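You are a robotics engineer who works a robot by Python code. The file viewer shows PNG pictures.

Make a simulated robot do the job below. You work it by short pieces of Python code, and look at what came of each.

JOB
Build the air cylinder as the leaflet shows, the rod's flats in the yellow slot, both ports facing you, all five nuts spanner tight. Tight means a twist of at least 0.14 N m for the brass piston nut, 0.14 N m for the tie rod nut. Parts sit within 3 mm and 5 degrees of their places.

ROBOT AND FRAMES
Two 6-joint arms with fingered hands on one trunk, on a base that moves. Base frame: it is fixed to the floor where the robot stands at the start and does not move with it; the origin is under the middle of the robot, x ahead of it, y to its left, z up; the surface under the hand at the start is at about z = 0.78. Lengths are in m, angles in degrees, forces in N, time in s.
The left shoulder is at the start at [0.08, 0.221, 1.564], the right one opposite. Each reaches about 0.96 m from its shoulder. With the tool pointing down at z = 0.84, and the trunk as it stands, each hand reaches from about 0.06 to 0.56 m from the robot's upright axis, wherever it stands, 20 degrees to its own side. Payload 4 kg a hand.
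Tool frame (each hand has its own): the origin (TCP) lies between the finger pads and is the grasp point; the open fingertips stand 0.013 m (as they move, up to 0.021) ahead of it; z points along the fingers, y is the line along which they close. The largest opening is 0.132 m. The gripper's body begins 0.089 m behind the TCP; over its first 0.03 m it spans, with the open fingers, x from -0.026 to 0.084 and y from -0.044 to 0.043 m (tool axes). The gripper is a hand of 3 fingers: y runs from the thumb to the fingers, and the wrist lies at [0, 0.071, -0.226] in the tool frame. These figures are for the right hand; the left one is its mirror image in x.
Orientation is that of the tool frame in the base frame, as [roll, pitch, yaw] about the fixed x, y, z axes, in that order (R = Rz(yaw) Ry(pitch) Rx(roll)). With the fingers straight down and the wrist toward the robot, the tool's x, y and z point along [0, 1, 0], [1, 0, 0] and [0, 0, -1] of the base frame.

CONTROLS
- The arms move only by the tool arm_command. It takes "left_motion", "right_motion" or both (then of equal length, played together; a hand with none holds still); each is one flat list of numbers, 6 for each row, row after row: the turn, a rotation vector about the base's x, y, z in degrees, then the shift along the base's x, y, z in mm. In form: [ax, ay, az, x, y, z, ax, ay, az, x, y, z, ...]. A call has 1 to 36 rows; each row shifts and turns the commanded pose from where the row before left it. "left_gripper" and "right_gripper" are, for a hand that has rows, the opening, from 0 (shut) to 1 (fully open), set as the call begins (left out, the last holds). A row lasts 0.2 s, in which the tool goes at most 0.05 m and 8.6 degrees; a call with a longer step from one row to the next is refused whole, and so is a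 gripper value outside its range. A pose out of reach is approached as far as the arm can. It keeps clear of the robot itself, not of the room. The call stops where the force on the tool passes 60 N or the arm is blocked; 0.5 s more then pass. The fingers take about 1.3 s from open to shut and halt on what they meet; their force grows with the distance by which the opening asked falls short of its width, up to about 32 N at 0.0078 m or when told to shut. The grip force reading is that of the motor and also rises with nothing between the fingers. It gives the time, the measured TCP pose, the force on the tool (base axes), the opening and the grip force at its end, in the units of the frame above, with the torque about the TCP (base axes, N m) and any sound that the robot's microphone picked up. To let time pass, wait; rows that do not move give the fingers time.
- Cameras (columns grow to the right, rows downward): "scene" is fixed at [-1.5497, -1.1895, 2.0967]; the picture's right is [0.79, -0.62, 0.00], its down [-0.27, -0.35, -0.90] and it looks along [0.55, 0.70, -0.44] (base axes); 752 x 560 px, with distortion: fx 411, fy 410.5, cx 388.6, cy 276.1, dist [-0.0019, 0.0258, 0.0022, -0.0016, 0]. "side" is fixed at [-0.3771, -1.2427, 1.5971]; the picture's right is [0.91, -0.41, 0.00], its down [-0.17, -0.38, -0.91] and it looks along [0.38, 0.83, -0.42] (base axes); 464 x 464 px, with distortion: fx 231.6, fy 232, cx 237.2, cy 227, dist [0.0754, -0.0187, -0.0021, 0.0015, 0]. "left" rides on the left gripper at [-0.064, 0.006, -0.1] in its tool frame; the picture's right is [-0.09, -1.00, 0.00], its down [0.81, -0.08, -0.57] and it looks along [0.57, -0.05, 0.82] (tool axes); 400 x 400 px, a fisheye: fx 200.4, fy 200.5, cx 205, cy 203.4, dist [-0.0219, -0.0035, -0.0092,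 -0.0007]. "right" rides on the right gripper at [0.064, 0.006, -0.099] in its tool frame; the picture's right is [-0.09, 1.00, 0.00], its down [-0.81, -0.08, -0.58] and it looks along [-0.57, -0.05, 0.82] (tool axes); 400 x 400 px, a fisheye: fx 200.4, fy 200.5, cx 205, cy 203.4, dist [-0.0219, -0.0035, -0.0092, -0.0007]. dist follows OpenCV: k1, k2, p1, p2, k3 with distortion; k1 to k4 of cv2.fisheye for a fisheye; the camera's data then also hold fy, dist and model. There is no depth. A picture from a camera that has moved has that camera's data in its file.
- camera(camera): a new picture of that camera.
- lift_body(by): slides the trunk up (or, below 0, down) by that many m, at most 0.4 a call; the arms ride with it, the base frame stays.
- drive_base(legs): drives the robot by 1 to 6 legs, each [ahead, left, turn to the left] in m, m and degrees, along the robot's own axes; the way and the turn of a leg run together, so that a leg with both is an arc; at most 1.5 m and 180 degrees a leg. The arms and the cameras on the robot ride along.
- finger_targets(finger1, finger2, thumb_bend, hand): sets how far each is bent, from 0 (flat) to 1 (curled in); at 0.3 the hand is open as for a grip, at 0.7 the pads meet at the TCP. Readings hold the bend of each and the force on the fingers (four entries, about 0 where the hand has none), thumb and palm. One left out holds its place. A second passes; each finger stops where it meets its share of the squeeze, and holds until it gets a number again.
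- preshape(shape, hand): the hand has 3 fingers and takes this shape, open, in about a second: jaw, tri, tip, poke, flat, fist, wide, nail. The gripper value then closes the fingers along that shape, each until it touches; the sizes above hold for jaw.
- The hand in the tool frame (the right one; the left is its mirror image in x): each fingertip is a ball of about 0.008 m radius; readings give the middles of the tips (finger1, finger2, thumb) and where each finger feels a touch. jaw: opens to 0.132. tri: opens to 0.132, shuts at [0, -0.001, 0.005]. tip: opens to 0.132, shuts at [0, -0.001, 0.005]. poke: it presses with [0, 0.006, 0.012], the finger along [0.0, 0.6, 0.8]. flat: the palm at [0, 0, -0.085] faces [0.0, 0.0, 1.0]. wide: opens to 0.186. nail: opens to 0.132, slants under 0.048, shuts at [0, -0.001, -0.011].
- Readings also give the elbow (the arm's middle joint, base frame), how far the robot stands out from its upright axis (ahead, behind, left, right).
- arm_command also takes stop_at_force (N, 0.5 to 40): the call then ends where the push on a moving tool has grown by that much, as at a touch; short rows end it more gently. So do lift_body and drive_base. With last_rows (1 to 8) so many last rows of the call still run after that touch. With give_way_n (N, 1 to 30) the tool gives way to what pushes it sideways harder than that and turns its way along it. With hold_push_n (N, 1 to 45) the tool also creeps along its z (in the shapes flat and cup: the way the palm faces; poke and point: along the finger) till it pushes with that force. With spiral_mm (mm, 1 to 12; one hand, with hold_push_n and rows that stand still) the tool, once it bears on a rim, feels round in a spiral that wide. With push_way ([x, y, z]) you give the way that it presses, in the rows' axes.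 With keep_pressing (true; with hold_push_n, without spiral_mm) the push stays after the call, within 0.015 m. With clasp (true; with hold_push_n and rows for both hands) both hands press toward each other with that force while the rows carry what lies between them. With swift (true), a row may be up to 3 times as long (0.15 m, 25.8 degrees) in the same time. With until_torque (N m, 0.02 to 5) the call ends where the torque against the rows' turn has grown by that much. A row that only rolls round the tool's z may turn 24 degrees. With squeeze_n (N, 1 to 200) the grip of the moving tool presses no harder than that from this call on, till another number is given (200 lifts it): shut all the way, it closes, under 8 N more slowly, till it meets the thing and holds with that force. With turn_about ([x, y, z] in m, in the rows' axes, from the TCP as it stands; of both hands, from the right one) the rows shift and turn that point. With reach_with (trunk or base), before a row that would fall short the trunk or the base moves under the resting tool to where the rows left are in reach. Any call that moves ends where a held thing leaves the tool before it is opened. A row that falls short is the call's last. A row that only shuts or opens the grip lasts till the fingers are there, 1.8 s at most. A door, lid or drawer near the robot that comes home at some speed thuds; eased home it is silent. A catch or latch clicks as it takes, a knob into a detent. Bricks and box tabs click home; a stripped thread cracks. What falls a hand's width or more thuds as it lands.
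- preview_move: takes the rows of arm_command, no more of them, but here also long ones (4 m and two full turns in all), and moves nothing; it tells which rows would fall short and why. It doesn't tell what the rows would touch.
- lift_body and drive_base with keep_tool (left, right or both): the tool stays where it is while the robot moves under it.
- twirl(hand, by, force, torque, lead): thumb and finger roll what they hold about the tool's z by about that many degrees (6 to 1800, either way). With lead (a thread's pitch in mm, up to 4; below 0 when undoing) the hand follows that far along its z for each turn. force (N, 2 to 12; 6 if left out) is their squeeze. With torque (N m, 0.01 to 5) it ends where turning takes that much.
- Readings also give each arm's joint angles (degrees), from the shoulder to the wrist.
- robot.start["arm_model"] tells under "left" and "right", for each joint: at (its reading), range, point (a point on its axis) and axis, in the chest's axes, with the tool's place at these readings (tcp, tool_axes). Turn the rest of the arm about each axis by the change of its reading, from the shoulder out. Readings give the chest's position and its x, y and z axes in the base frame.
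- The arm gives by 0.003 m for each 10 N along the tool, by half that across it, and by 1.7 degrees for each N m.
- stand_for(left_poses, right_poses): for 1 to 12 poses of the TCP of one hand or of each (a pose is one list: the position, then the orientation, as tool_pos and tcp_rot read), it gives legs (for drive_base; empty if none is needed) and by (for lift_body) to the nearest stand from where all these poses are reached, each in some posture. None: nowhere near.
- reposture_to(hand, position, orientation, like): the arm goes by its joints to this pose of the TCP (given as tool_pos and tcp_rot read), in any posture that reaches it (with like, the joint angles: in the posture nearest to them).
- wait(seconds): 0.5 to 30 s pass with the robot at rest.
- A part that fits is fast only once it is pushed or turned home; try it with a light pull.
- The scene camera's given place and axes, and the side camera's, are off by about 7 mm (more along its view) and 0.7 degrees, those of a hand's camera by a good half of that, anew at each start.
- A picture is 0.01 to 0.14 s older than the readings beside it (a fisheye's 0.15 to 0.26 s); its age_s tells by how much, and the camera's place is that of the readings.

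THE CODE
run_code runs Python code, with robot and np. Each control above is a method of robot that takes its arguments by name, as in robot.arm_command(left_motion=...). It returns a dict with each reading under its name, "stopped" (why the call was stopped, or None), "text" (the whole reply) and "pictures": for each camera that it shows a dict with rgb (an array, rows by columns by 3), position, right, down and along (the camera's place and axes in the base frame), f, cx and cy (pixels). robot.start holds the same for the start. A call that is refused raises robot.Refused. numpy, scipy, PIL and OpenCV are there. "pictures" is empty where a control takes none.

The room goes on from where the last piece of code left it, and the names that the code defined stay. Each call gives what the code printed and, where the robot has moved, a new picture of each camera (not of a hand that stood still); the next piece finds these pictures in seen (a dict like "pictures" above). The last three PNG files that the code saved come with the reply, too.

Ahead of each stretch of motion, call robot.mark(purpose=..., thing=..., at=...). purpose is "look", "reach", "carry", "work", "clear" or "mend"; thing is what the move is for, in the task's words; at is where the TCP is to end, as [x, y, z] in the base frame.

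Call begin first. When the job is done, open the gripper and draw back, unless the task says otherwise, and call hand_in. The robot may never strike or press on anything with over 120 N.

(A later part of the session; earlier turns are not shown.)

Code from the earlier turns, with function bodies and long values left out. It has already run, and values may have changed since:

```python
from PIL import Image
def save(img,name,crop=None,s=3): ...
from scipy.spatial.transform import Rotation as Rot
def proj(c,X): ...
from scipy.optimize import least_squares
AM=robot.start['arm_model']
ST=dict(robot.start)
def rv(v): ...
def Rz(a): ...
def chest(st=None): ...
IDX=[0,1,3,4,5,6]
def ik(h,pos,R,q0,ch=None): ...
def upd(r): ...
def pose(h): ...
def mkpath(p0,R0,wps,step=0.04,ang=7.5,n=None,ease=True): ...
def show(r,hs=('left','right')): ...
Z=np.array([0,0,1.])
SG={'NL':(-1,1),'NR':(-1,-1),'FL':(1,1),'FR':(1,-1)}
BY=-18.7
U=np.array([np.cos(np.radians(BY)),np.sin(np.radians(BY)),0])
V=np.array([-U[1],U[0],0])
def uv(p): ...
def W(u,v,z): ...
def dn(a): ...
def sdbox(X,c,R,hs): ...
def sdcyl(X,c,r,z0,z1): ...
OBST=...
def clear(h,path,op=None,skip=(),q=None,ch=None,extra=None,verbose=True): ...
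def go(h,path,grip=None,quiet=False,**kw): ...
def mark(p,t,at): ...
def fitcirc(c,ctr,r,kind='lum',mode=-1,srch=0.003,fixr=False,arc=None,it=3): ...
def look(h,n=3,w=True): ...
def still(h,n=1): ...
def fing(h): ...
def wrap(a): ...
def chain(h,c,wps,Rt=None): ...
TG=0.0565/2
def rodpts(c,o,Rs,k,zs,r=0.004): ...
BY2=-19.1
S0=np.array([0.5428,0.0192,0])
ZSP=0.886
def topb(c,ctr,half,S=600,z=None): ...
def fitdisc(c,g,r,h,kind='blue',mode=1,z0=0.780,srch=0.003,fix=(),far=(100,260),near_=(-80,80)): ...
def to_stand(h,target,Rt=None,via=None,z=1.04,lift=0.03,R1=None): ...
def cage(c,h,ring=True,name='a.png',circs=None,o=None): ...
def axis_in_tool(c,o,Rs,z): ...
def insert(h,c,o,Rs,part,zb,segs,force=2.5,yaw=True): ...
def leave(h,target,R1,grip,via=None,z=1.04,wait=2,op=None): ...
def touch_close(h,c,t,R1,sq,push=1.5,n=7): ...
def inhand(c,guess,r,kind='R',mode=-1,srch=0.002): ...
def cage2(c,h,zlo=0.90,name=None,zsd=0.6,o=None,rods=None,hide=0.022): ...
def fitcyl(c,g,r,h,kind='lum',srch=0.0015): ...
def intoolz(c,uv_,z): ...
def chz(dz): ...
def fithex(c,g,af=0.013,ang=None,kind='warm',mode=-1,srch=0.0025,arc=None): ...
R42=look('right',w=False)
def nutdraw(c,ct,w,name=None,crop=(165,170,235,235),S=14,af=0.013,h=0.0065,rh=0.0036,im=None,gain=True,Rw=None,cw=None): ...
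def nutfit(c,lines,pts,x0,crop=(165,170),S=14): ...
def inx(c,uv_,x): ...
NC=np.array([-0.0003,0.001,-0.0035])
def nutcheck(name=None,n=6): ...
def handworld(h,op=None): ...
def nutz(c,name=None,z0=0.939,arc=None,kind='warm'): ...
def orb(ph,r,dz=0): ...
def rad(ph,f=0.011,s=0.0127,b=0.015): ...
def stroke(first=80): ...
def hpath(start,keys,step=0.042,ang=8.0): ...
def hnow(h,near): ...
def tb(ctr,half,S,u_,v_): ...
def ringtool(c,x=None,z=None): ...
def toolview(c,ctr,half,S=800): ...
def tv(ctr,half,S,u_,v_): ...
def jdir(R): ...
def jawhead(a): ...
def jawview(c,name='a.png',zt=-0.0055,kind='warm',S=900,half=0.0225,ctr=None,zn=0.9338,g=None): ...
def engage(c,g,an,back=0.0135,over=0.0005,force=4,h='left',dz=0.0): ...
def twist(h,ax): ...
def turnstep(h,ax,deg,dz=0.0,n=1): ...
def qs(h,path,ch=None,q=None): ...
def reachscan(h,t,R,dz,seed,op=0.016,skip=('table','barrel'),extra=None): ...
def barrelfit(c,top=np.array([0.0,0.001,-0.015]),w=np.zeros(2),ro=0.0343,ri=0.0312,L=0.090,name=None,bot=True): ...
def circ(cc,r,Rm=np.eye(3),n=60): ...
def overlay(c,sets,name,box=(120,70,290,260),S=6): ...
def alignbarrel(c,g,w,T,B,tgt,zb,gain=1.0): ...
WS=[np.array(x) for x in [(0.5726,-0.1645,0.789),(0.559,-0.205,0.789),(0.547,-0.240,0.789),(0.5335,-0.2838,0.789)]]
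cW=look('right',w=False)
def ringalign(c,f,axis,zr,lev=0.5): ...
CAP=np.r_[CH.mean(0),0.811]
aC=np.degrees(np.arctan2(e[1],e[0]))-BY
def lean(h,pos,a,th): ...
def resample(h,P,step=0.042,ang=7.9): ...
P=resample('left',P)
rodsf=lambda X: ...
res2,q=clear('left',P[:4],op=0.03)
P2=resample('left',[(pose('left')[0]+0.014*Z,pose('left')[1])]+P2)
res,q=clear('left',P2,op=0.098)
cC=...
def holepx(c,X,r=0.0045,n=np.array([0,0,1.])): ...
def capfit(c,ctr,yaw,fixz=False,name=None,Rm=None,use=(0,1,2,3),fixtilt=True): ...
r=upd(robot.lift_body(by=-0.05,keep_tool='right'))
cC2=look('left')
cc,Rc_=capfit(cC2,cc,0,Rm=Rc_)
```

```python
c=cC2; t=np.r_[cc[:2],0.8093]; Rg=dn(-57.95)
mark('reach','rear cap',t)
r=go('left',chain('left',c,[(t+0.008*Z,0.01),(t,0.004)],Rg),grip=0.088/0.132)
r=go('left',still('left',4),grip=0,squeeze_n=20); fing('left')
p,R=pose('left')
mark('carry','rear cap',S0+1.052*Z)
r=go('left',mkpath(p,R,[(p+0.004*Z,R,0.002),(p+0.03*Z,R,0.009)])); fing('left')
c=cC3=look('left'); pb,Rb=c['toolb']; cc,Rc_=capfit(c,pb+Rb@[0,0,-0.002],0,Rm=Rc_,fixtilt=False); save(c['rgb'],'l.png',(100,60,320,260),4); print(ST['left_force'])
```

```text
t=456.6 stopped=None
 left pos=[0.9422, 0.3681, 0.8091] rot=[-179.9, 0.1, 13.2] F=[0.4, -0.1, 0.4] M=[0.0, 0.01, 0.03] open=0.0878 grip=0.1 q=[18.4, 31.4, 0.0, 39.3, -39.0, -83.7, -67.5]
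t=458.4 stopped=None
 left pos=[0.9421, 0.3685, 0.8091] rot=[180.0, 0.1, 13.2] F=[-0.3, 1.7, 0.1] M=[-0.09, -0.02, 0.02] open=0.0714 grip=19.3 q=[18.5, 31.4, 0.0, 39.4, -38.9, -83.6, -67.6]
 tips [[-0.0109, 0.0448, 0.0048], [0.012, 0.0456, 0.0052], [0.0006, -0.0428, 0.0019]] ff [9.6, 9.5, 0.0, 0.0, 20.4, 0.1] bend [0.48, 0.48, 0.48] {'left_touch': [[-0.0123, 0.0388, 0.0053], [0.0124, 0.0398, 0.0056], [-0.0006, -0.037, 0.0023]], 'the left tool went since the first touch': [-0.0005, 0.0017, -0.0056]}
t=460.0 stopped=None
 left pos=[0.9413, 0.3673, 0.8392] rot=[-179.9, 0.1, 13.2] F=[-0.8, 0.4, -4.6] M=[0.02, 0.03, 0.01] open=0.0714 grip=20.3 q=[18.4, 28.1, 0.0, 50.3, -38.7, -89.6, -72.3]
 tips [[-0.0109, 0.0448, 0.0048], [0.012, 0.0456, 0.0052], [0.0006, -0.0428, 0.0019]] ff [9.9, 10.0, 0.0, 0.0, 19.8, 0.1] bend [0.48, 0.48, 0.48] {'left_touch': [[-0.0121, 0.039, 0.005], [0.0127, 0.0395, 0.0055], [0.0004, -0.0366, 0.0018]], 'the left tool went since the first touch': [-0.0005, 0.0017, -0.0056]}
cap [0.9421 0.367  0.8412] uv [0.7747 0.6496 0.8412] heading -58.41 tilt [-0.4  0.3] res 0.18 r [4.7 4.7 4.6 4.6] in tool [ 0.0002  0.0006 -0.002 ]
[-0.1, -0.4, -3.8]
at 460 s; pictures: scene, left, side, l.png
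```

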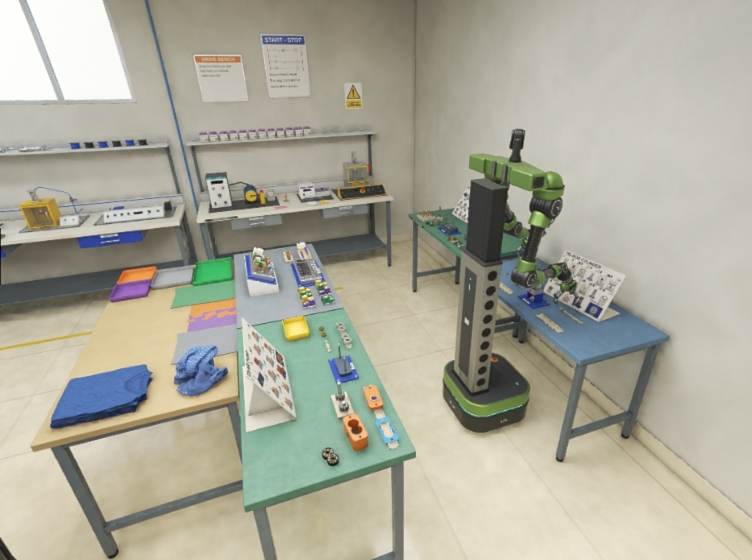

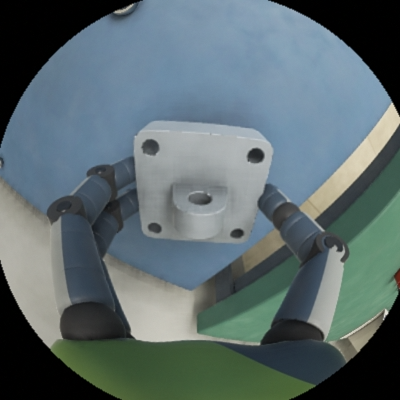

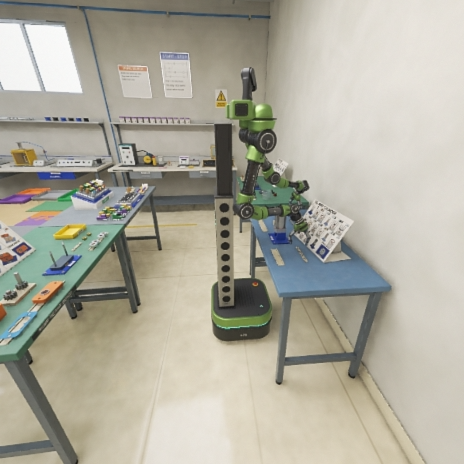

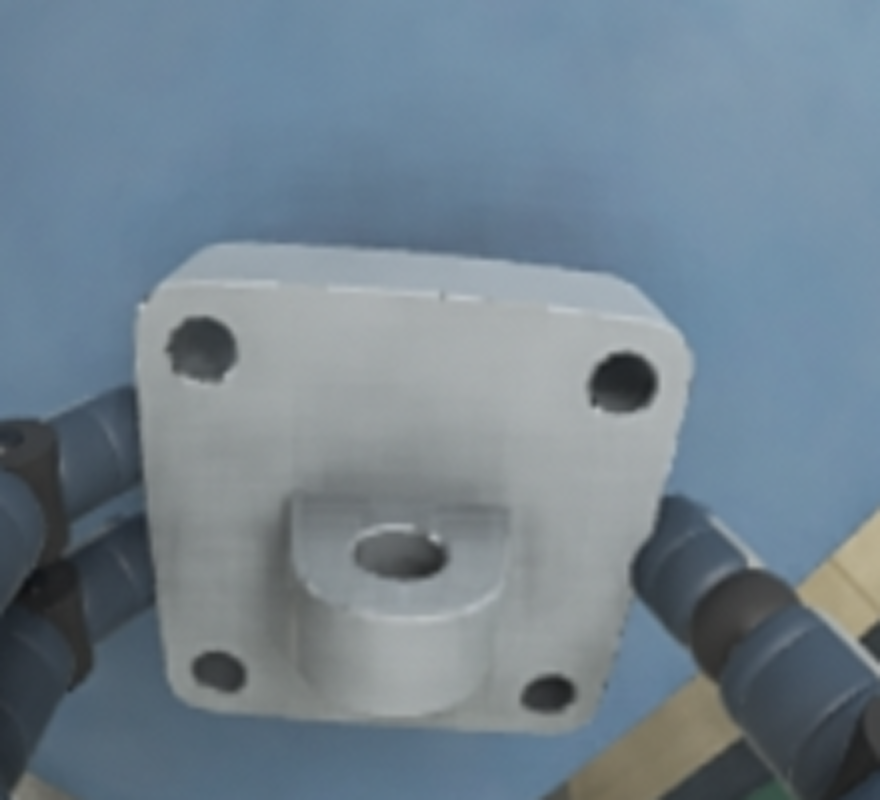

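```python
del OBST['cap']
p,R=pose('left'); a0=hnow('left',-58)
keys=[(W(0.705,0.575,0.905),-84),(W(0.61,0.43,1.0),-128),(W(0.54,0.29,1.055),-165),(S0+1.056*Z,-180.2)]
P=hpath((p,a0),keys,step=0.036,ang=7)
CB=np.array([[i*0.024,j*0.024,0.015,0.015] for i in(-1,0,1) for j in(-1,0,1)])
res,q=clear('left',P,op=0.075,extra=CB); Q=qs('left',P); print(np.round(Q).astype(int)[::3])
if Q[:,-1].max()<1 and min(v[0] for v in res.values())>0.006:
    mark('carry','rear cap',S0+1.056*Z)
    r=go('left',P); fing('left')
    c=cC4=look('left'); pb,Rb=c['toolb']; cc,Rc_=capfit(c,pb+Rb@[0,0.0006,-0.002],-180+BY,fixtilt=False); save(c['rgb'],'l.png',(120,70,290,250),6)
```

```text
left 19 rows; ikerr 0.0 jump 13 margin 5 [ -58  -11    0  137  -34 -100 -136] {'table': (0.047, 0), 'cage': (0.009, 17), 'barrel': (0.052, 17)}
[[  17   21    0   64  -40  -91  -80    0]
 [  11    6    0   93  -40  -93 -101    0]
 [   4   -5    0  113  -38  -93 -116    0]
 [  -7  -13    0  128  -35  -93 -126    0]
 [ -22  -17    0  138  -33  -95 -134    0]
 [ -40  -17    0  142  -32  -98 -137    0]
 [ -58  -11    0  137  -34 -100 -136    0]]
t=465.4 stopped=None
 left pos=[0.5442, 0.0172, 1.0554] rot=[180.0, -0.2, -108.7] F=[-0.4, -0.4, -3.3] M=[0.01, 0.01, -0.02] open=0.0714 grip=19.8 q=[-58.8, -10.7, 0.0, 137.1, -33.9, -100.7, -135.4]
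 tips [[-0.0109, 0.0448, 0.0048], [0.012, 0.0456, 0.0052], [0.0003, -0.042, 0.0017]] ff [9.4, 9.5, 0.1, 0.1, 18.9, 0.0] bend [0.48, 0.48, 0.48] {'left_touch': [[-0.0117, 0.039, 0.0045], [0.012, 0.0382, 0.0051], [0.0006, -0.0369, 0.0018]], 'the left tool went since the first touch': [-0.0005, 0.0017, -0.0056]}
cap [0.5421 0.0169 1.0566] uv [0.5081 0.1899 1.0566] heading 179.65 tilt [0.37 0.18] res 0.16 r [4.5 4.8 4.6 4.3] in tool [ 0.0005  0.0005 -0.0014]
at 466 s; pictures: scene, left, side, l.png
```

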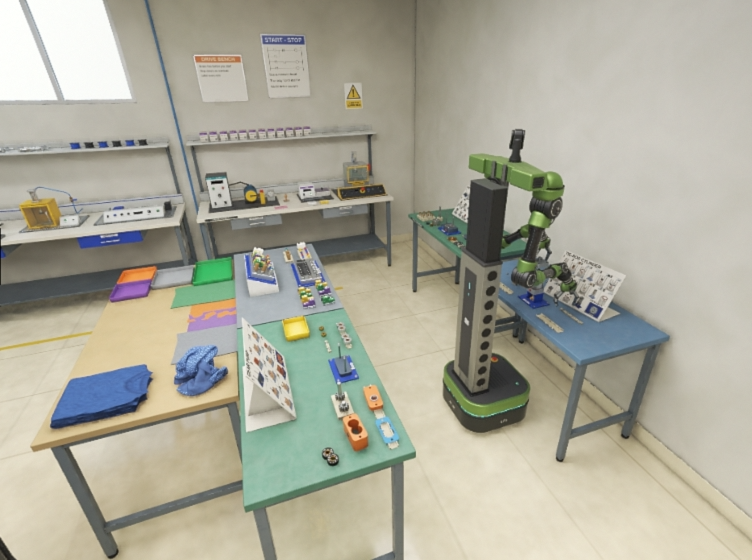

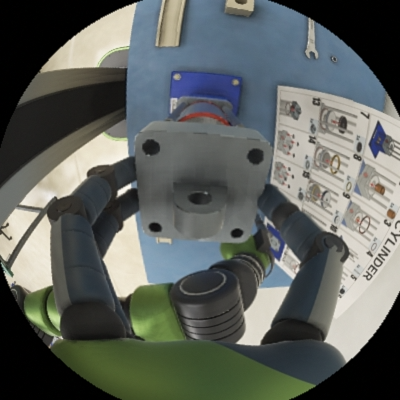

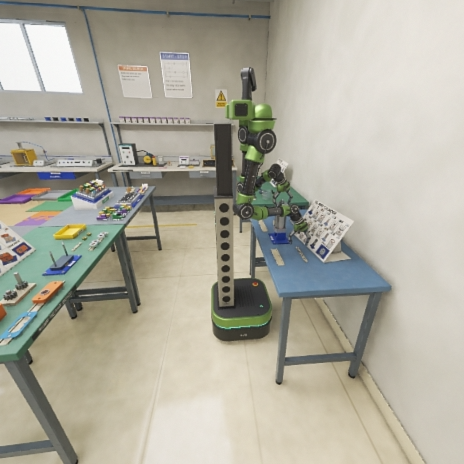

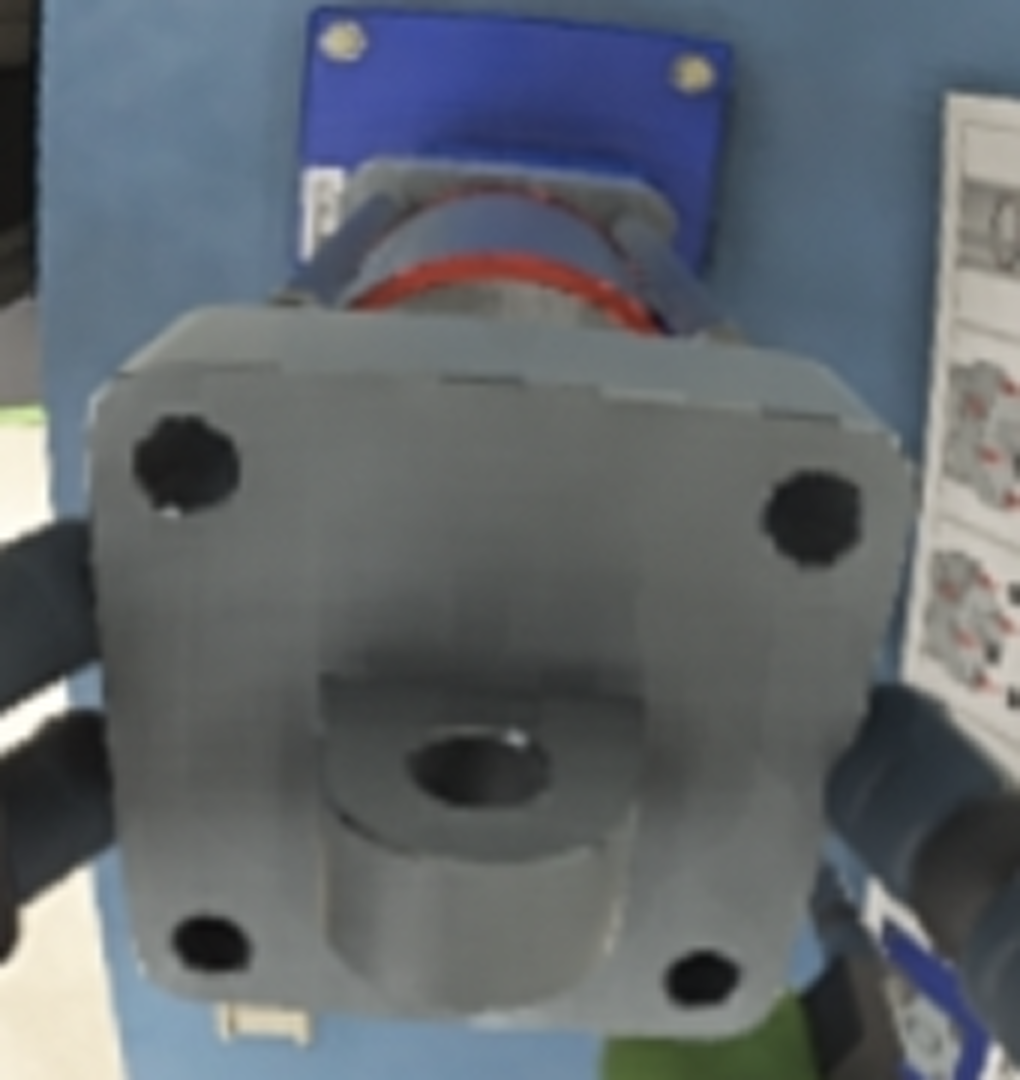

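```python
def arcfit(c,z=0.9765,half=33,hd=90,g=None):
    f=fitcirc(c,(S0 if g is None else np.r_[g[:2],0])+z*Z,0.033,'red',0,0.004,fixr=True,arc=[(BY+hd-half,BY+hd+half)]); return f
c=cC4
for z in (0.9755,0.9765,0.9775):
    f=arcfit(c,z); print(z,uv(f['c']),f['rms'],f['n'])
f=arcfit(c); fl=fitcirc(c,S0+0.882*Z,0.0335,'red',0,0.004,fixr=True,arc=[(BY+90-45,BY+90+45)]); print('lower',uv(fl['c']),fl['rms'],fl['n'])
o,Rs=cage2(c,'left',rods={'NL':(0.89,0.99),'FL':(0.89,0.99)})
def capedge(cc,Rc_,dz,h=0.0375): return cc+np.c_[np.linspace(-0.028,0.028,15),np.full(15,-h),np.full(15,-dz)]@Rc_.T
sets=[(circ(f['c'],0.033),(0,255,255)),(capedge(cc,Rc_,0),(0,255,0)),(capedge(cc,Rc_,0.027),(255,255,0))]
for k in ('NL','FL'): sets.append((np.array([X for X,n in rodpts(c,np.r_[f['c'][:2],ZSP],Rz(BY2),k,np.arange(0.885,1.014,0.006))]),(255,0,255)))
overlay(c,sets,'l.png',(155,85,255,145),11); print(BY2)
```

```text
0.9755 [0.5085 0.1909 0.9755] 0.05733232027662835 14
0.9765 [0.5085 0.1911 0.9765] 0.07189412679919904 14
0.9775 [0.5084 0.1912 0.9775] 0.08152361865014501 14
lower [0.5081 0.1934 0.882 ] 0.21930789853543547 18
cage uv [0.5078 0.1906 0.886 ] tilt [ 0.66 -0.06] yaw -7.82 n {'NL': 79, 'FL': 64} med 0.41
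-19.1
at 466 s; pictures: l.png
```

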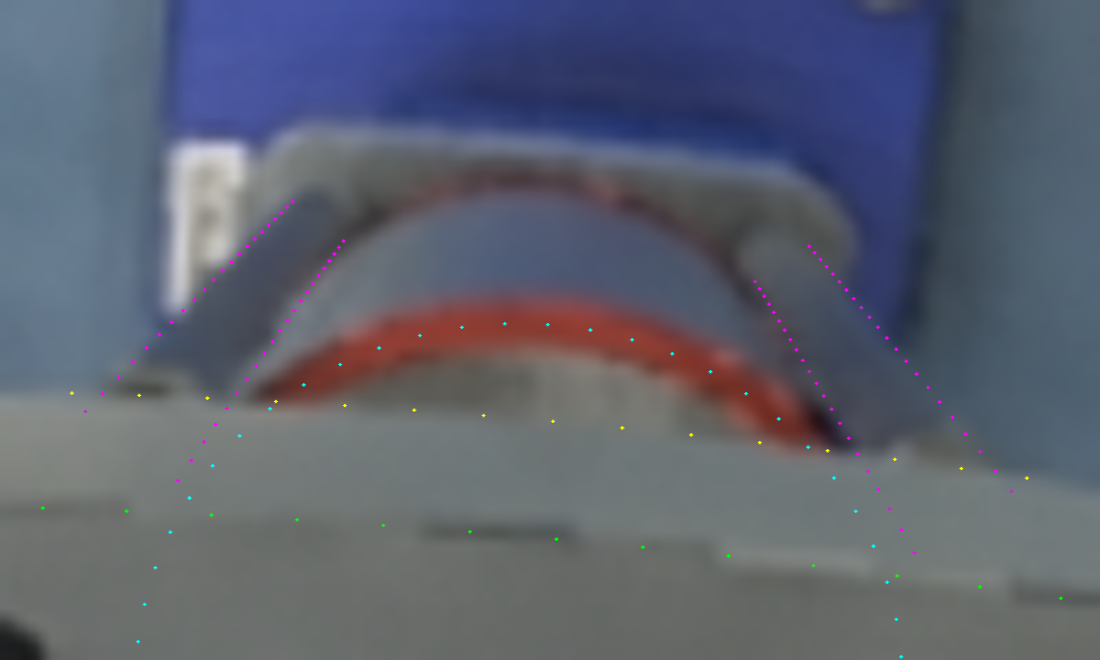

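```python
def capalign(c,cc,Rc_,ax,zt,lev=0.6):
    pb,Rb=c['toolb']; p,R=pose('left'); yaw=wrap(179.6-(np.degrees(np.arctan2(Rc_[1,0],Rc_[0,0]))-BY))
    dR=Rz(yaw*0.8)@Rot.from_rotvec(np.cross(Rc_[:,2],Z)*lev).as_matrix(); bot=cc-0.027*Rc_[:,2]
    newp=np.r_[ax[:2],zt-0.027]+dR@(pb-bot); print('yaw',round(yaw,2),'shift',uv(newp-pb)); return p+(newp-pb),dR@R
p1,R1=capalign(c,cc,Rc_,f['c'],1.047)
mark('carry','rear cap',S0+1.003*Z)
r=go('left',mkpath(*pose('left'),[(p1,R1,0.004)]))
c=cC5=look('left'); pb,Rb=c['toolb']; cc,Rc_=capfit(c,pb+Rb@[0.0005,0.0005,-0.0014],-180+BY,fixtilt=False); f=arcfit(c,half=28); print(uv(f['c']),f['rms'],f['n']) if f else None
sets=[(circ(f['c'] if f else S0+0.9765*Z,0.033),(0,255,255)),(capedge(cc,Rc_,0),(0,255,0)),(capedge(cc,Rc_,0.027),(255,255,0))]
for k in ('NL','FL'): sets.append((np.array([X for X,n in rodpts(c,np.r_[cc[:2],ZSP],Rz(BY2),k,np.arange(0.885,1.014,0.006))]),(255,0,255)))
overlay(c,sets,'l.png',(155,85,255,145),11)
```

```text
yaw -0.05 shift [ 0.0004  0.0013 -0.0096]
t=466.8 stopped=None
 left pos=[0.5441, 0.0195, 1.0473] rot=[179.9, 0.0, -108.7] F=[0.1, -0.5, -4.3] M=[-0.01, 0.03, 0.0] open=0.0714 grip=20.1 q=[-58.6, -11.7, 0.0, 136.1, -33.6, -99.0, -134.4]
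cap [0.5435 0.0183 1.0479] uv [0.5089 0.1916 1.0479] heading 179.66 tilt [0.44 0.11] res 0.13 r [4.5 4.8 4.6 4.3] in tool [ 0.0005  0.0005 -0.0014]
[0.5092 0.1916 0.9765] 0.12811851388114248 12
at 467 s; pictures: scene, left, side, l.png
```

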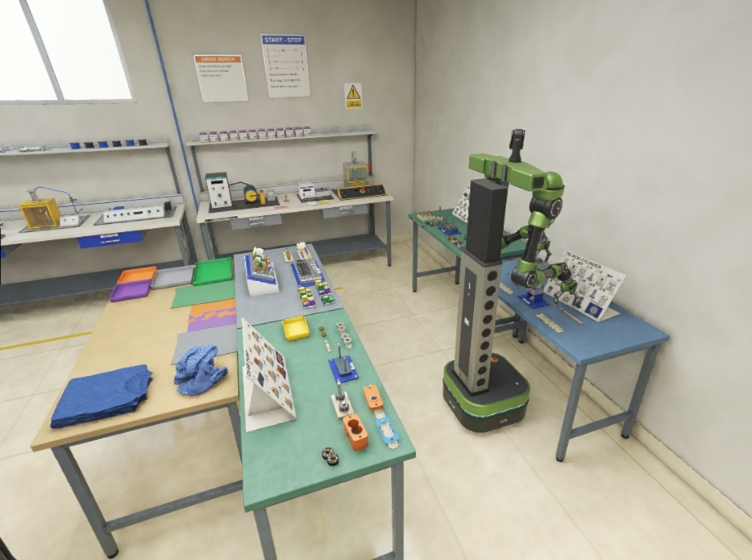

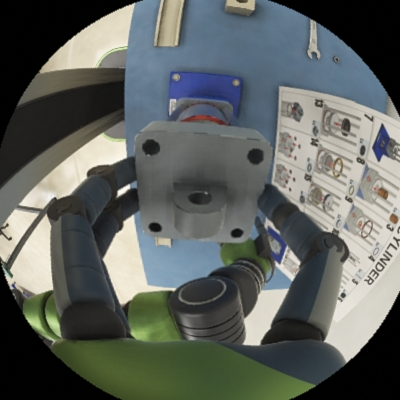

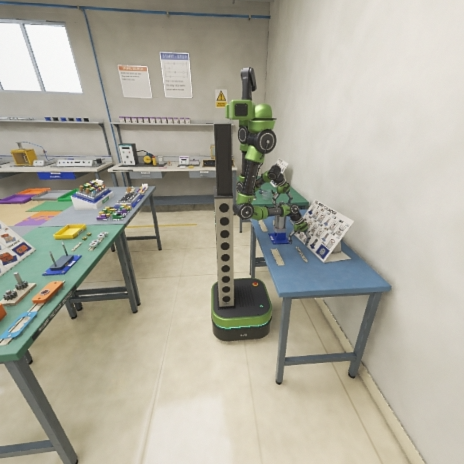

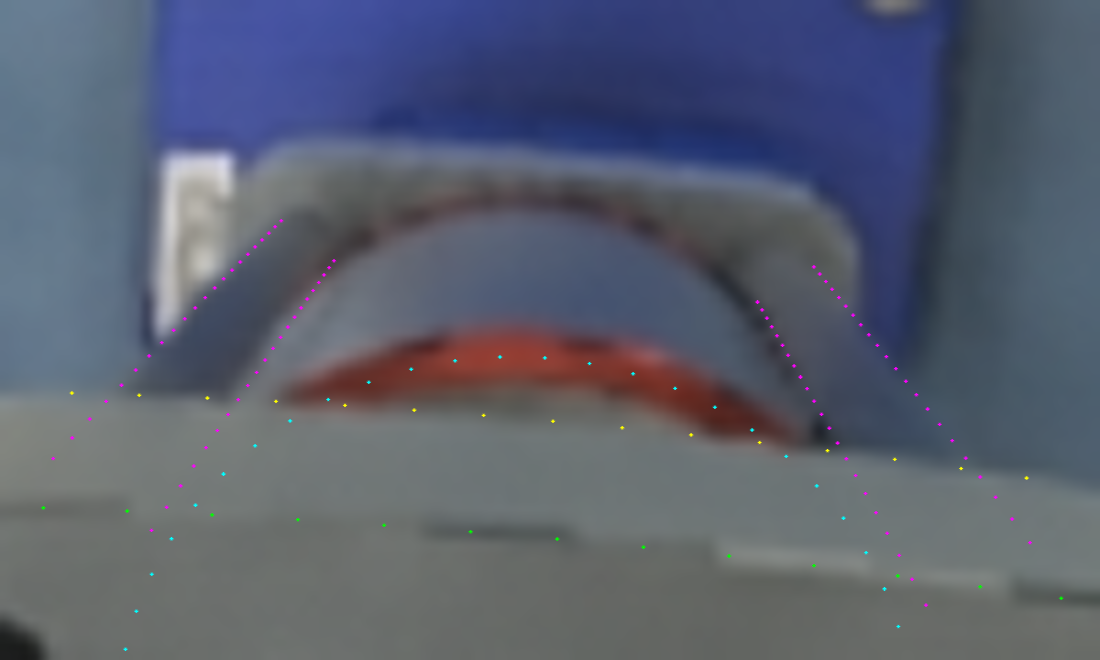

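```python
p,R=pose('left'); zo=p[2]-cc[2]; d=0.0003*U
mark('work','rear cap (onto the tie rods)',np.r_[p[:2],1.003])
path=mkpath(p,R,[(np.r_[(p+d)[:2],1.036+zo],R,0.002),(np.r_[(p+d)[:2],1.012+zo],R,0.004),(np.r_[(p+d)[:2],0.999+zo],R,0.002)])
r=go('left',path,stop_at_force=4); fing('left')
c=cC6=look('left'); pb,Rb=c['toolb']; print(uv(pb),ST['left_force'],ST['left_moment']); save(c['rgb'],'l.png',(120,70,290,250),6)
```

```text
t=471.7 stopped=stopped in row 19 (left hand): the force on the tool changed by as much as was asked; the commanded pose now lies on the row's line, as far along as the tool got
 left pos=[0.5456, 0.0205, 1.0016] rot=[179.8, -0.2, -108.8] F=[-0.2, -0.1, -2.8] M=[0.08, 0.01, 0.02] open=0.0714 grip=20.0 q=[-58.5, -15.0, 0.0, 130.7, -33.1, -91.7, -129.8]
['clock: 471.7', "left joints allow a turn about the tool's z of: [40.0, -30.0]", "stopped in row 19 (left hand): the force on the tool changed by as much as was asked; the commanded pose now lies on the row's line, as far along as the tool got"]
 tips [[-0.0109, 0.0448, 0.0048], [0.012, 0.0456, 0.0052], [0.0003, -0.042, 0.0017]] ff [9.6, 9.5, 0.0, 0.1, 18.9, 0.0] bend [0.48, 0.48, 0.48] {'left_touch': [[-0.0116, 0.039, 0.0053], [0.0125, 0.0389, 0.0044], [0.0, -0.0368, 0.0026]], 'the left tool went since the first touch': [-0.0005, 0.0017, -0.0056]}
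[0.5098 0.1931 1.0014] [-0.5, -0.5, -2.2] [0.03, 0.04, -0.02]
at 472 s; pictures: scene, left, side, l.png
```

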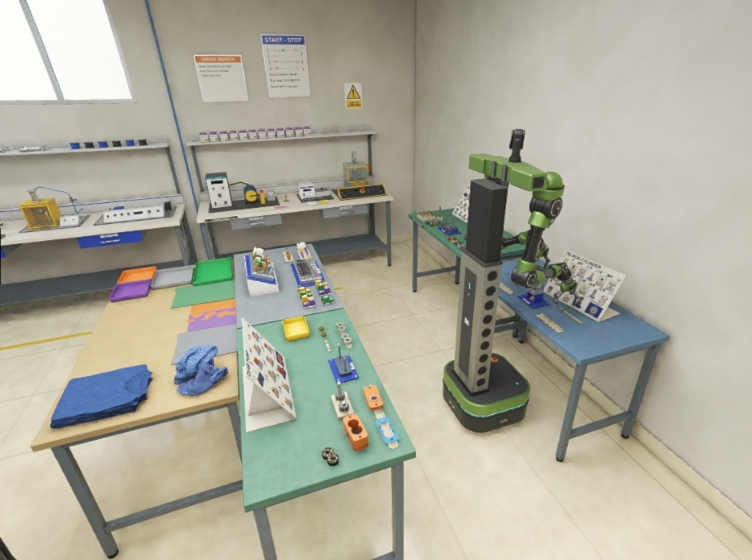

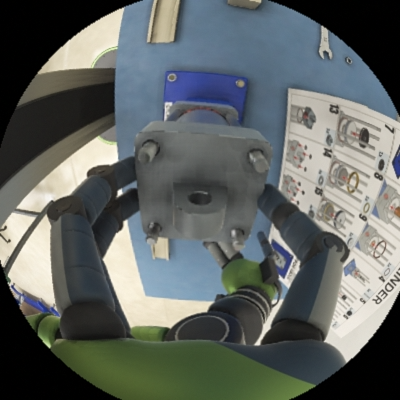

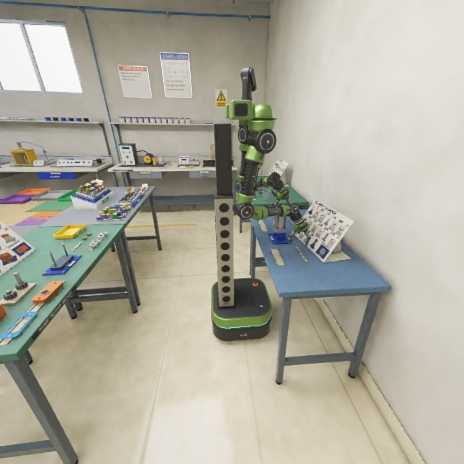

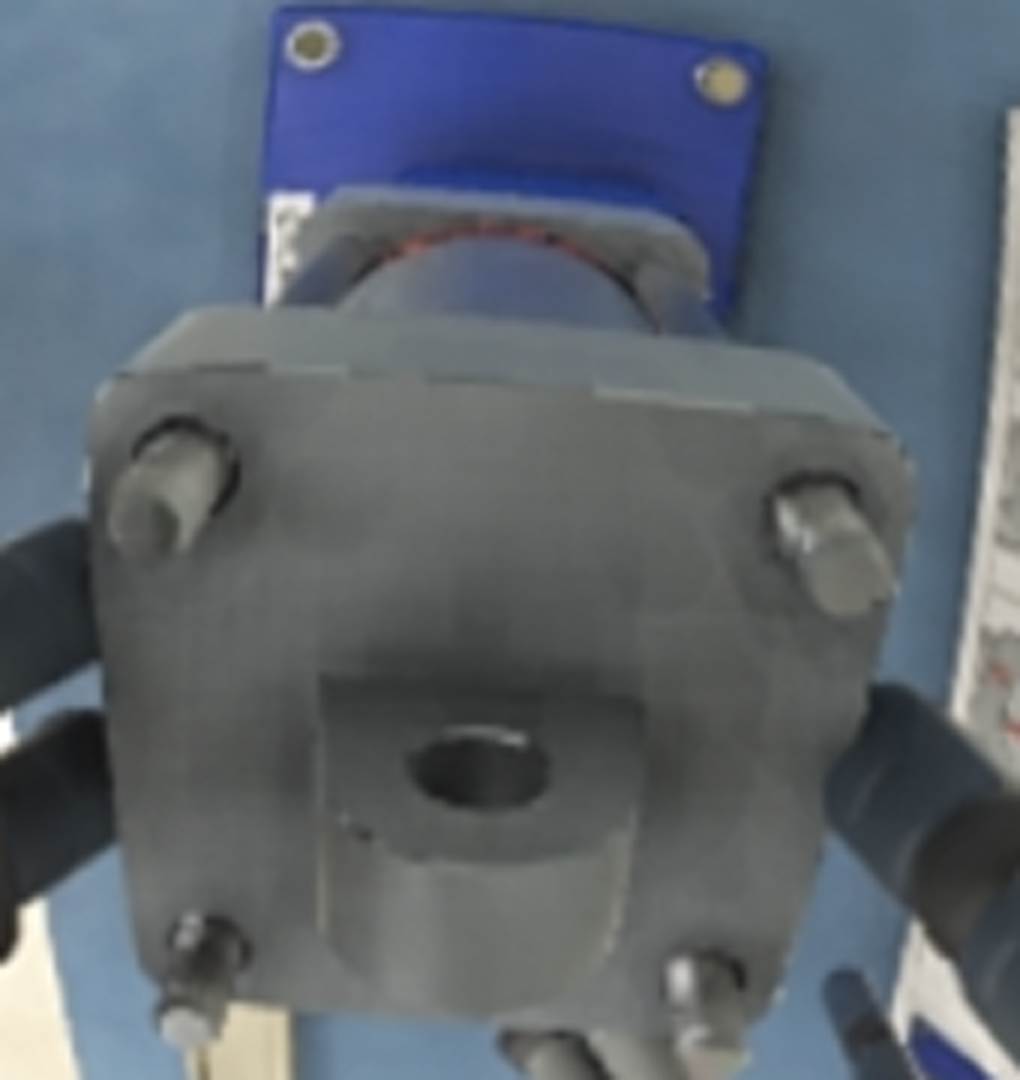

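```python
mark('work','rear cap (press home)',pose('left')[0])
r=go('left',still('left',7),hold_push_n=9); fing('left')
c=cC7=look('left',w=False); pb,Rb=c['toolb']; print(uv(pb)); 
# cap top from its outline and the lug
ccL=pb+Rb@[0.0005,0.0005,-0.0014]; print(uv(ccL))
Rk=Rz(BY2)
sq=np.vstack([np.c_[np.linspace(-.03,.03,16),np.full(16,s*0.0375),np.zeros(16)] for s in(1,-1)]+[np.c_[np.full(16,s*0.0375),np.linspace(-.03,.03,16),np.zeros(16)] for s in(1,-1)])
th=np.linspace(0,np.pi,20); lug=np.vstack([np.c_[0.0135*np.cos(th),np.full(20,s*0.008),0.016+0.0135*np.sin(th)] for s in (1,-1)]+[np.c_[np.linspace(-.0135,.0135,10),np.full(10,0.008),np.zeros(10)]])
tp=[np.r_[ccL[:2],1.016]+Rk@[i*TG,j*TG,0] for i in(1,-1) for j in (1,-1)]
overlay(c,[(ccL+sq@Rk.T,(0,255,0)),(ccL+lug@Rk.T,(255,255,0))]+[(circ(t,0.003,n=14),(255,0,255)) for t in tp],'l.png',(125,110,285,260),7)
```

```text
t=473.9 stopped=None
 left pos=[0.5449, 0.02, 1.0005] rot=[-179.8, 0.1, -108.8] F=[1.1, 0.5, 5.7] M=[0.12, 0.14, 0.0] open=0.0711 grip=20.4 q=[-58.8, -14.9, 0.0, 130.4, -33.6, -91.6, -129.5]
 tips [[-0.0109, 0.0448, 0.0048], [0.012, 0.0456, 0.0052], [0.0003, -0.042, 0.0017]] ff [9.9, 9.9, 0.1, 0.0, 19.8, 0.1] bend [0.48, 0.48, 0.48] {'left_touch': [[-0.0121, 0.0392, 0.0046], [0.0128, 0.0396, 0.0046], [-0.0004, -0.0373, 0.0023]], 'the left tool went since the first touch': [-0.0005, 0.0017, -0.0056]}
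[0.5088 0.1924 1.0007]
[0.5083 0.1919 1.0021]
at 474 s; pictures: scene, side, l.png
```

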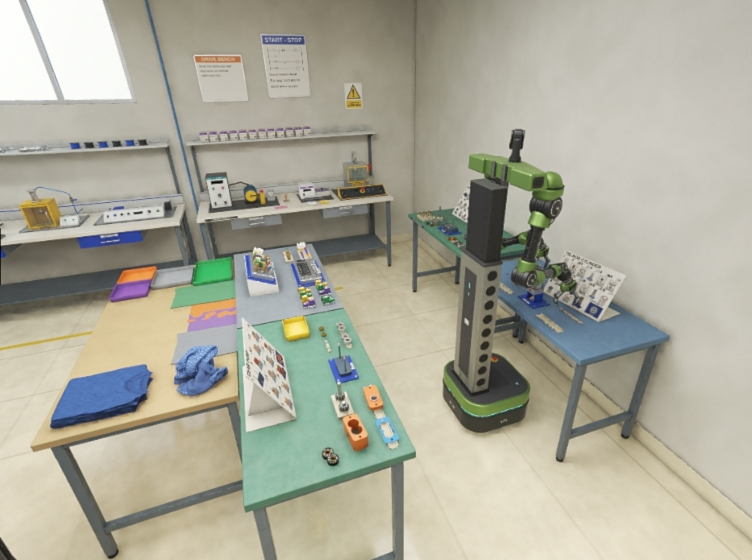

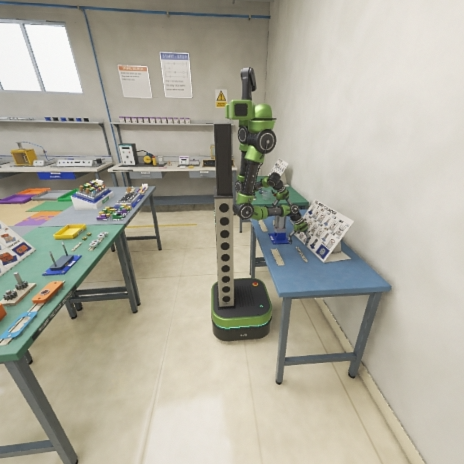

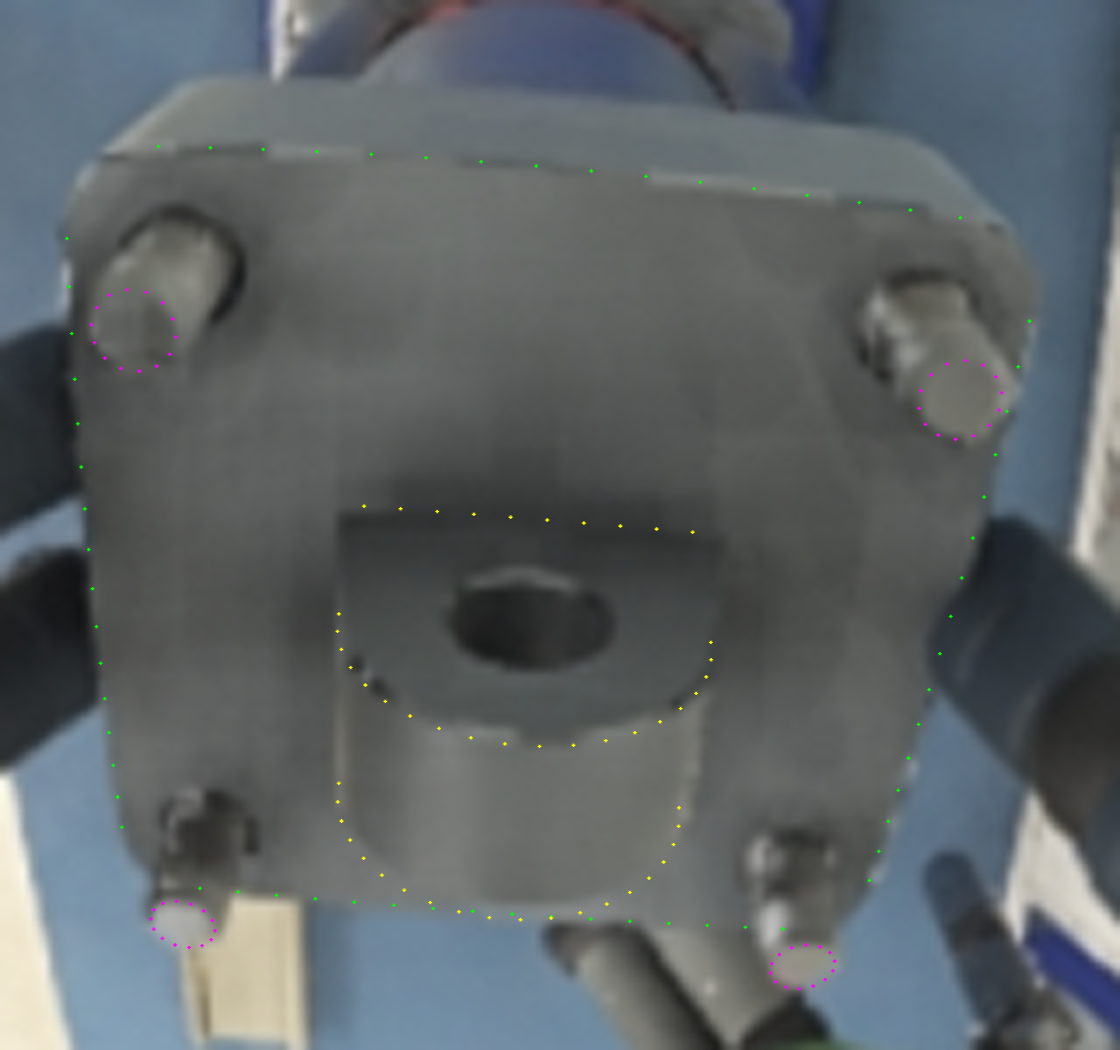

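```python
CT_=np.r_[S0[:2],1.002]; RK=Rz(BY2)
STUD={k:np.r_[S0[:2],1.016]+RK@[i*TG,j*TG,0] for k,(i,j) in SG.items()}; print(SG)
def lugf(X):
    Y=(X-CT_)@RK; d2=np.where(Y[:,2]>0.016,np.hypot(Y[:,0],Y[:,2]-0.016)-0.0145,np.abs(Y[:,0])-0.015); dy=np.abs(Y[:,1])-0.008
    return np.where((d2>0)&(dy>0),np.hypot(d2,dy),np.maximum(d2,dy))
OBST['lug']=lugf; OBST['cap']=lambda X:sdbox(X,CT_-0.013*Z,RK,np.array([0.0375,0.0375,0.013]))
print('rad',rad)
for dz in (0,-0.06):
  for k,As in (('FR',(-115,-130)),('FL',(-90,-115,-135)),('NL',(-45,-70,-90)),('NR',(-20,-65,20))):
    for a in As:
        R=dn(a)@rv([-47,0,0]); t=STUD[k]+0.012*Z-R@NC
        print(dz,k,a,reachscan('left',t,R,dz,[-20,-10,0,120,-40 if a<-30 else 20,-80,a+20],skip=('table','barrel','cap','cage','lug')))
```

```text
{'NL': (-1, 1), 'NR': (-1, -1), 'FL': (1, 1), 'FR': (1, -1)}
rad <function rad at 0x7f1ca0845580>
0 FR -115 None
0 FR -130 None
0 FL -90 (array([ -19,  -16,    0,  133,    7, -114,  -68]), {})
0 FL -115 None
0 FL -135 None
0 NL -45 (array([ -49,  -34,    0,  144,    0, -102,    4]), {})
0 NL -70 (array([ -32,  -31,    0,  142,    5, -105,  -37]), {})
0 NL -90 (array([ -24,  -26,    0,  139,    7, -110,  -63]), {})
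0 NR -20 (array([ -71,  -21,    0,  136,   -6, -111,   49]), {})
0 NR -65 (array([ -48,  -26,    0,  139,    2, -107,  -16]), {})
0 NR 20 None
-0.06 FR -115 None
-0.06 FR -130 None
-0.06 FL -90 None
-0.06 FL -115 None
-0.06 FL -135 None
-0.06 NL -45 None
-0.06 NL -70 None
-0.06 NL -90 None
-0.06 NR -20 None
-0.06 NR -65 None
-0.06 NR 20 None
at 474 s; pictures: none, as the robot has not moved
```

```python
def chs(du,dv,dz):
    ch=chest(); return (np.array(ch[0])+du*U+dv*V+dz*Z,)+tuple(ch[1:])
RG={h:np.array(AM[h]['range'])[IDX] for h in ('left','right')}
def marg(h,t,R,ch,seed):
    q=np.array(seed,float)
    for _ in range(4): q,e=ik(h,t,R,q,ch)
    m=np.minimum(q[IDX]-RG[h][:,0],RG[h][:,1]-q[IDX]); return (round(float(m.min())) if e<1 else -99),q
print(chest()[0])
for du,dv,dz in ((0,0,0.05),(0,0,0.10),(-0.1,0,0.10),(-0.1,0,0.05),(0,0.1,0.10),(-0.1,0.1,0.1),(0,-0.1,0.1),(-0.1,-0.1,0.1)):
  s=''
  for k,As in (('FR',(-115,-130)),('FL',(-80,-115,-135)),('NL',(-45,-90)),('NR',(-20,-65,20))):
    for a in As:
        R=dn(a)@rv([-47,0,0]); t=STUD[k]+0.015*Z-R@NC
        s+=' %s%d:%d'%(k,a,marg('left',t,R,chs(du,dv,dz),[-20,-15,0,130,5,-100,a+30])[0])
  print(du,dv,dz,s)
```

```text
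[0.2736 0.1173 1.4834]
0 0 0.05  FR-115:6 FR-130:5 FL-80:12 FL-115:5 FL-135:3 NL-45:11 NL-90:13 NR-20:13 NR-65:15 NR20:6
0 0 0.1  FR-115:15 FR-130:13 FL-80:21 FL-115:14 FL-135:11 NL-45:19 NL-90:22 NR-20:22 NR-65:23 NR20:14
-0.1 0 0.1  FR-115:15 FR-130:15 FL-80:17 FL-115:14 FL-135:13 NL-45:24 NL-90:17 NR-20:21 NR-65:21 NR20:16
-0.1 0 0.05  FR-115:7 FR-130:6 FL-80:9 FL-115:6 FL-135:5 NL-45:15 NL-90:8 NR-20:13 NR-65:13 NR20:7
0 0.1 0.1  FR-115:17 FR-130:15 FL-80:20 FL-115:15 FL-135:13 NL-45:23 NL-90:21 NR-20:18 NR-65:22 NR20:14
-0.1 0.1 0.1  FR-115:18 FR-130:19 FL-80:19 FL-115:16 FL-135:16 NL-45:22 NL-90:18 NR-20:20 NR-65:21 NR20:16
0 -0.1 0.1  FR-115:13 FR-130:11 FL-80:19 FL-115:12 FL-135:10 NL-45:16 NL-90:20 NR-20:18 NR-65:18 NR20:19
-0.1 -0.1 0.1  FR-115:13 FR-130:12 FL-80:15 FL-115:12 FL-135:11 NL-45:23 NL-90:15 NR-20:24 NR-65:21 NR20:18
at 474 s; pictures: none, as the robot has not moved
```

```python
mark('clear','rear cap',pose('left')[0]+0.08*Z)
r=go('left',still('left',1),grip=0.092/0.132,squeeze_n=200)
r=upd(robot.lift_body(by=0.08,keep_tool='right')); show(r); print(chest()[0])
cC8=look('left'); save(cC8['rgb'],'l.png',(140,70,270,220),7)
cW2=look('right',w=False)
for k in range(4):
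    print(k,[np.round(proj(c_,WS[k]),1) for c_ in (cW,cW2,R42)])
ims=[topb(c_,W(0.595,0.006,0.789),0.04,520)[0] for c_ in (cW2,R42)]+[topb(c_,W(0.595,-0.075,0.789),0.04,520)[0] for c_ in (cW2,R42)]
Image.fromarray(np.vstack([np.hstack(ims[:2]),np.hstack(ims[2:])])).save('a.png'); print(uv(cW2['position']),uv(R42['position']))
```

```text
t=476.1 stopped=None
 left pos=[0.5434, 0.0196, 1.0009] rot=[-179.7, 0.2, -108.8] F=[-0.4, 0.6, 0.3] M=[0.01, 0.04, 0.0] open=0.0897 grip=0.0 q=[-58.9, -15.0, 0.0, 130.6, -33.7, -91.8, -129.6]
t=478.1 stopped=None
 left pos=[0.545, 0.0189, 1.0811] rot=[-179.7, 0.2, -108.8] F=[-0.3, -0.3, 0.2] M=[-0.04, -0.01, 0.01] open=0.0906 grip=0.1 q=[-58.9, -14.9, 0.0, 130.5, -33.6, -91.8, -129.6]
 right pos=[0.57, -0.1694, 0.837] rot=[179.8, 0.1, -131.8] F=[0.3, 0.1, -0.4] M=[0.0, -0.03, -0.03] open=0.0806 grip=0.2 q=[-17.4, -17.7, 0.0, 91.3, -34.6, -46.7, -121.4]
[0.2735 0.1176 1.5647]
0 [array([205.9, 165.5]), array([206.7, 165.5]), array([240.1, 215.3])]
1 [array([180.1, 122.6]), array([180.8, 122.4]), array([220.5, 189.1])]
2 [array([156. ,  83.7]), array([156.7,  83.5]), array([200.1, 162.2])]
3 [array([126.7,  42.1]), array([127.2,  41.7]), array([169.8, 126. ])]
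[ 0.5647 -0.0358  0.9439] [ 0.5479 -0.1127  0.9685]
at 479 s; pictures: scene, left, side, l.png, a.png
```

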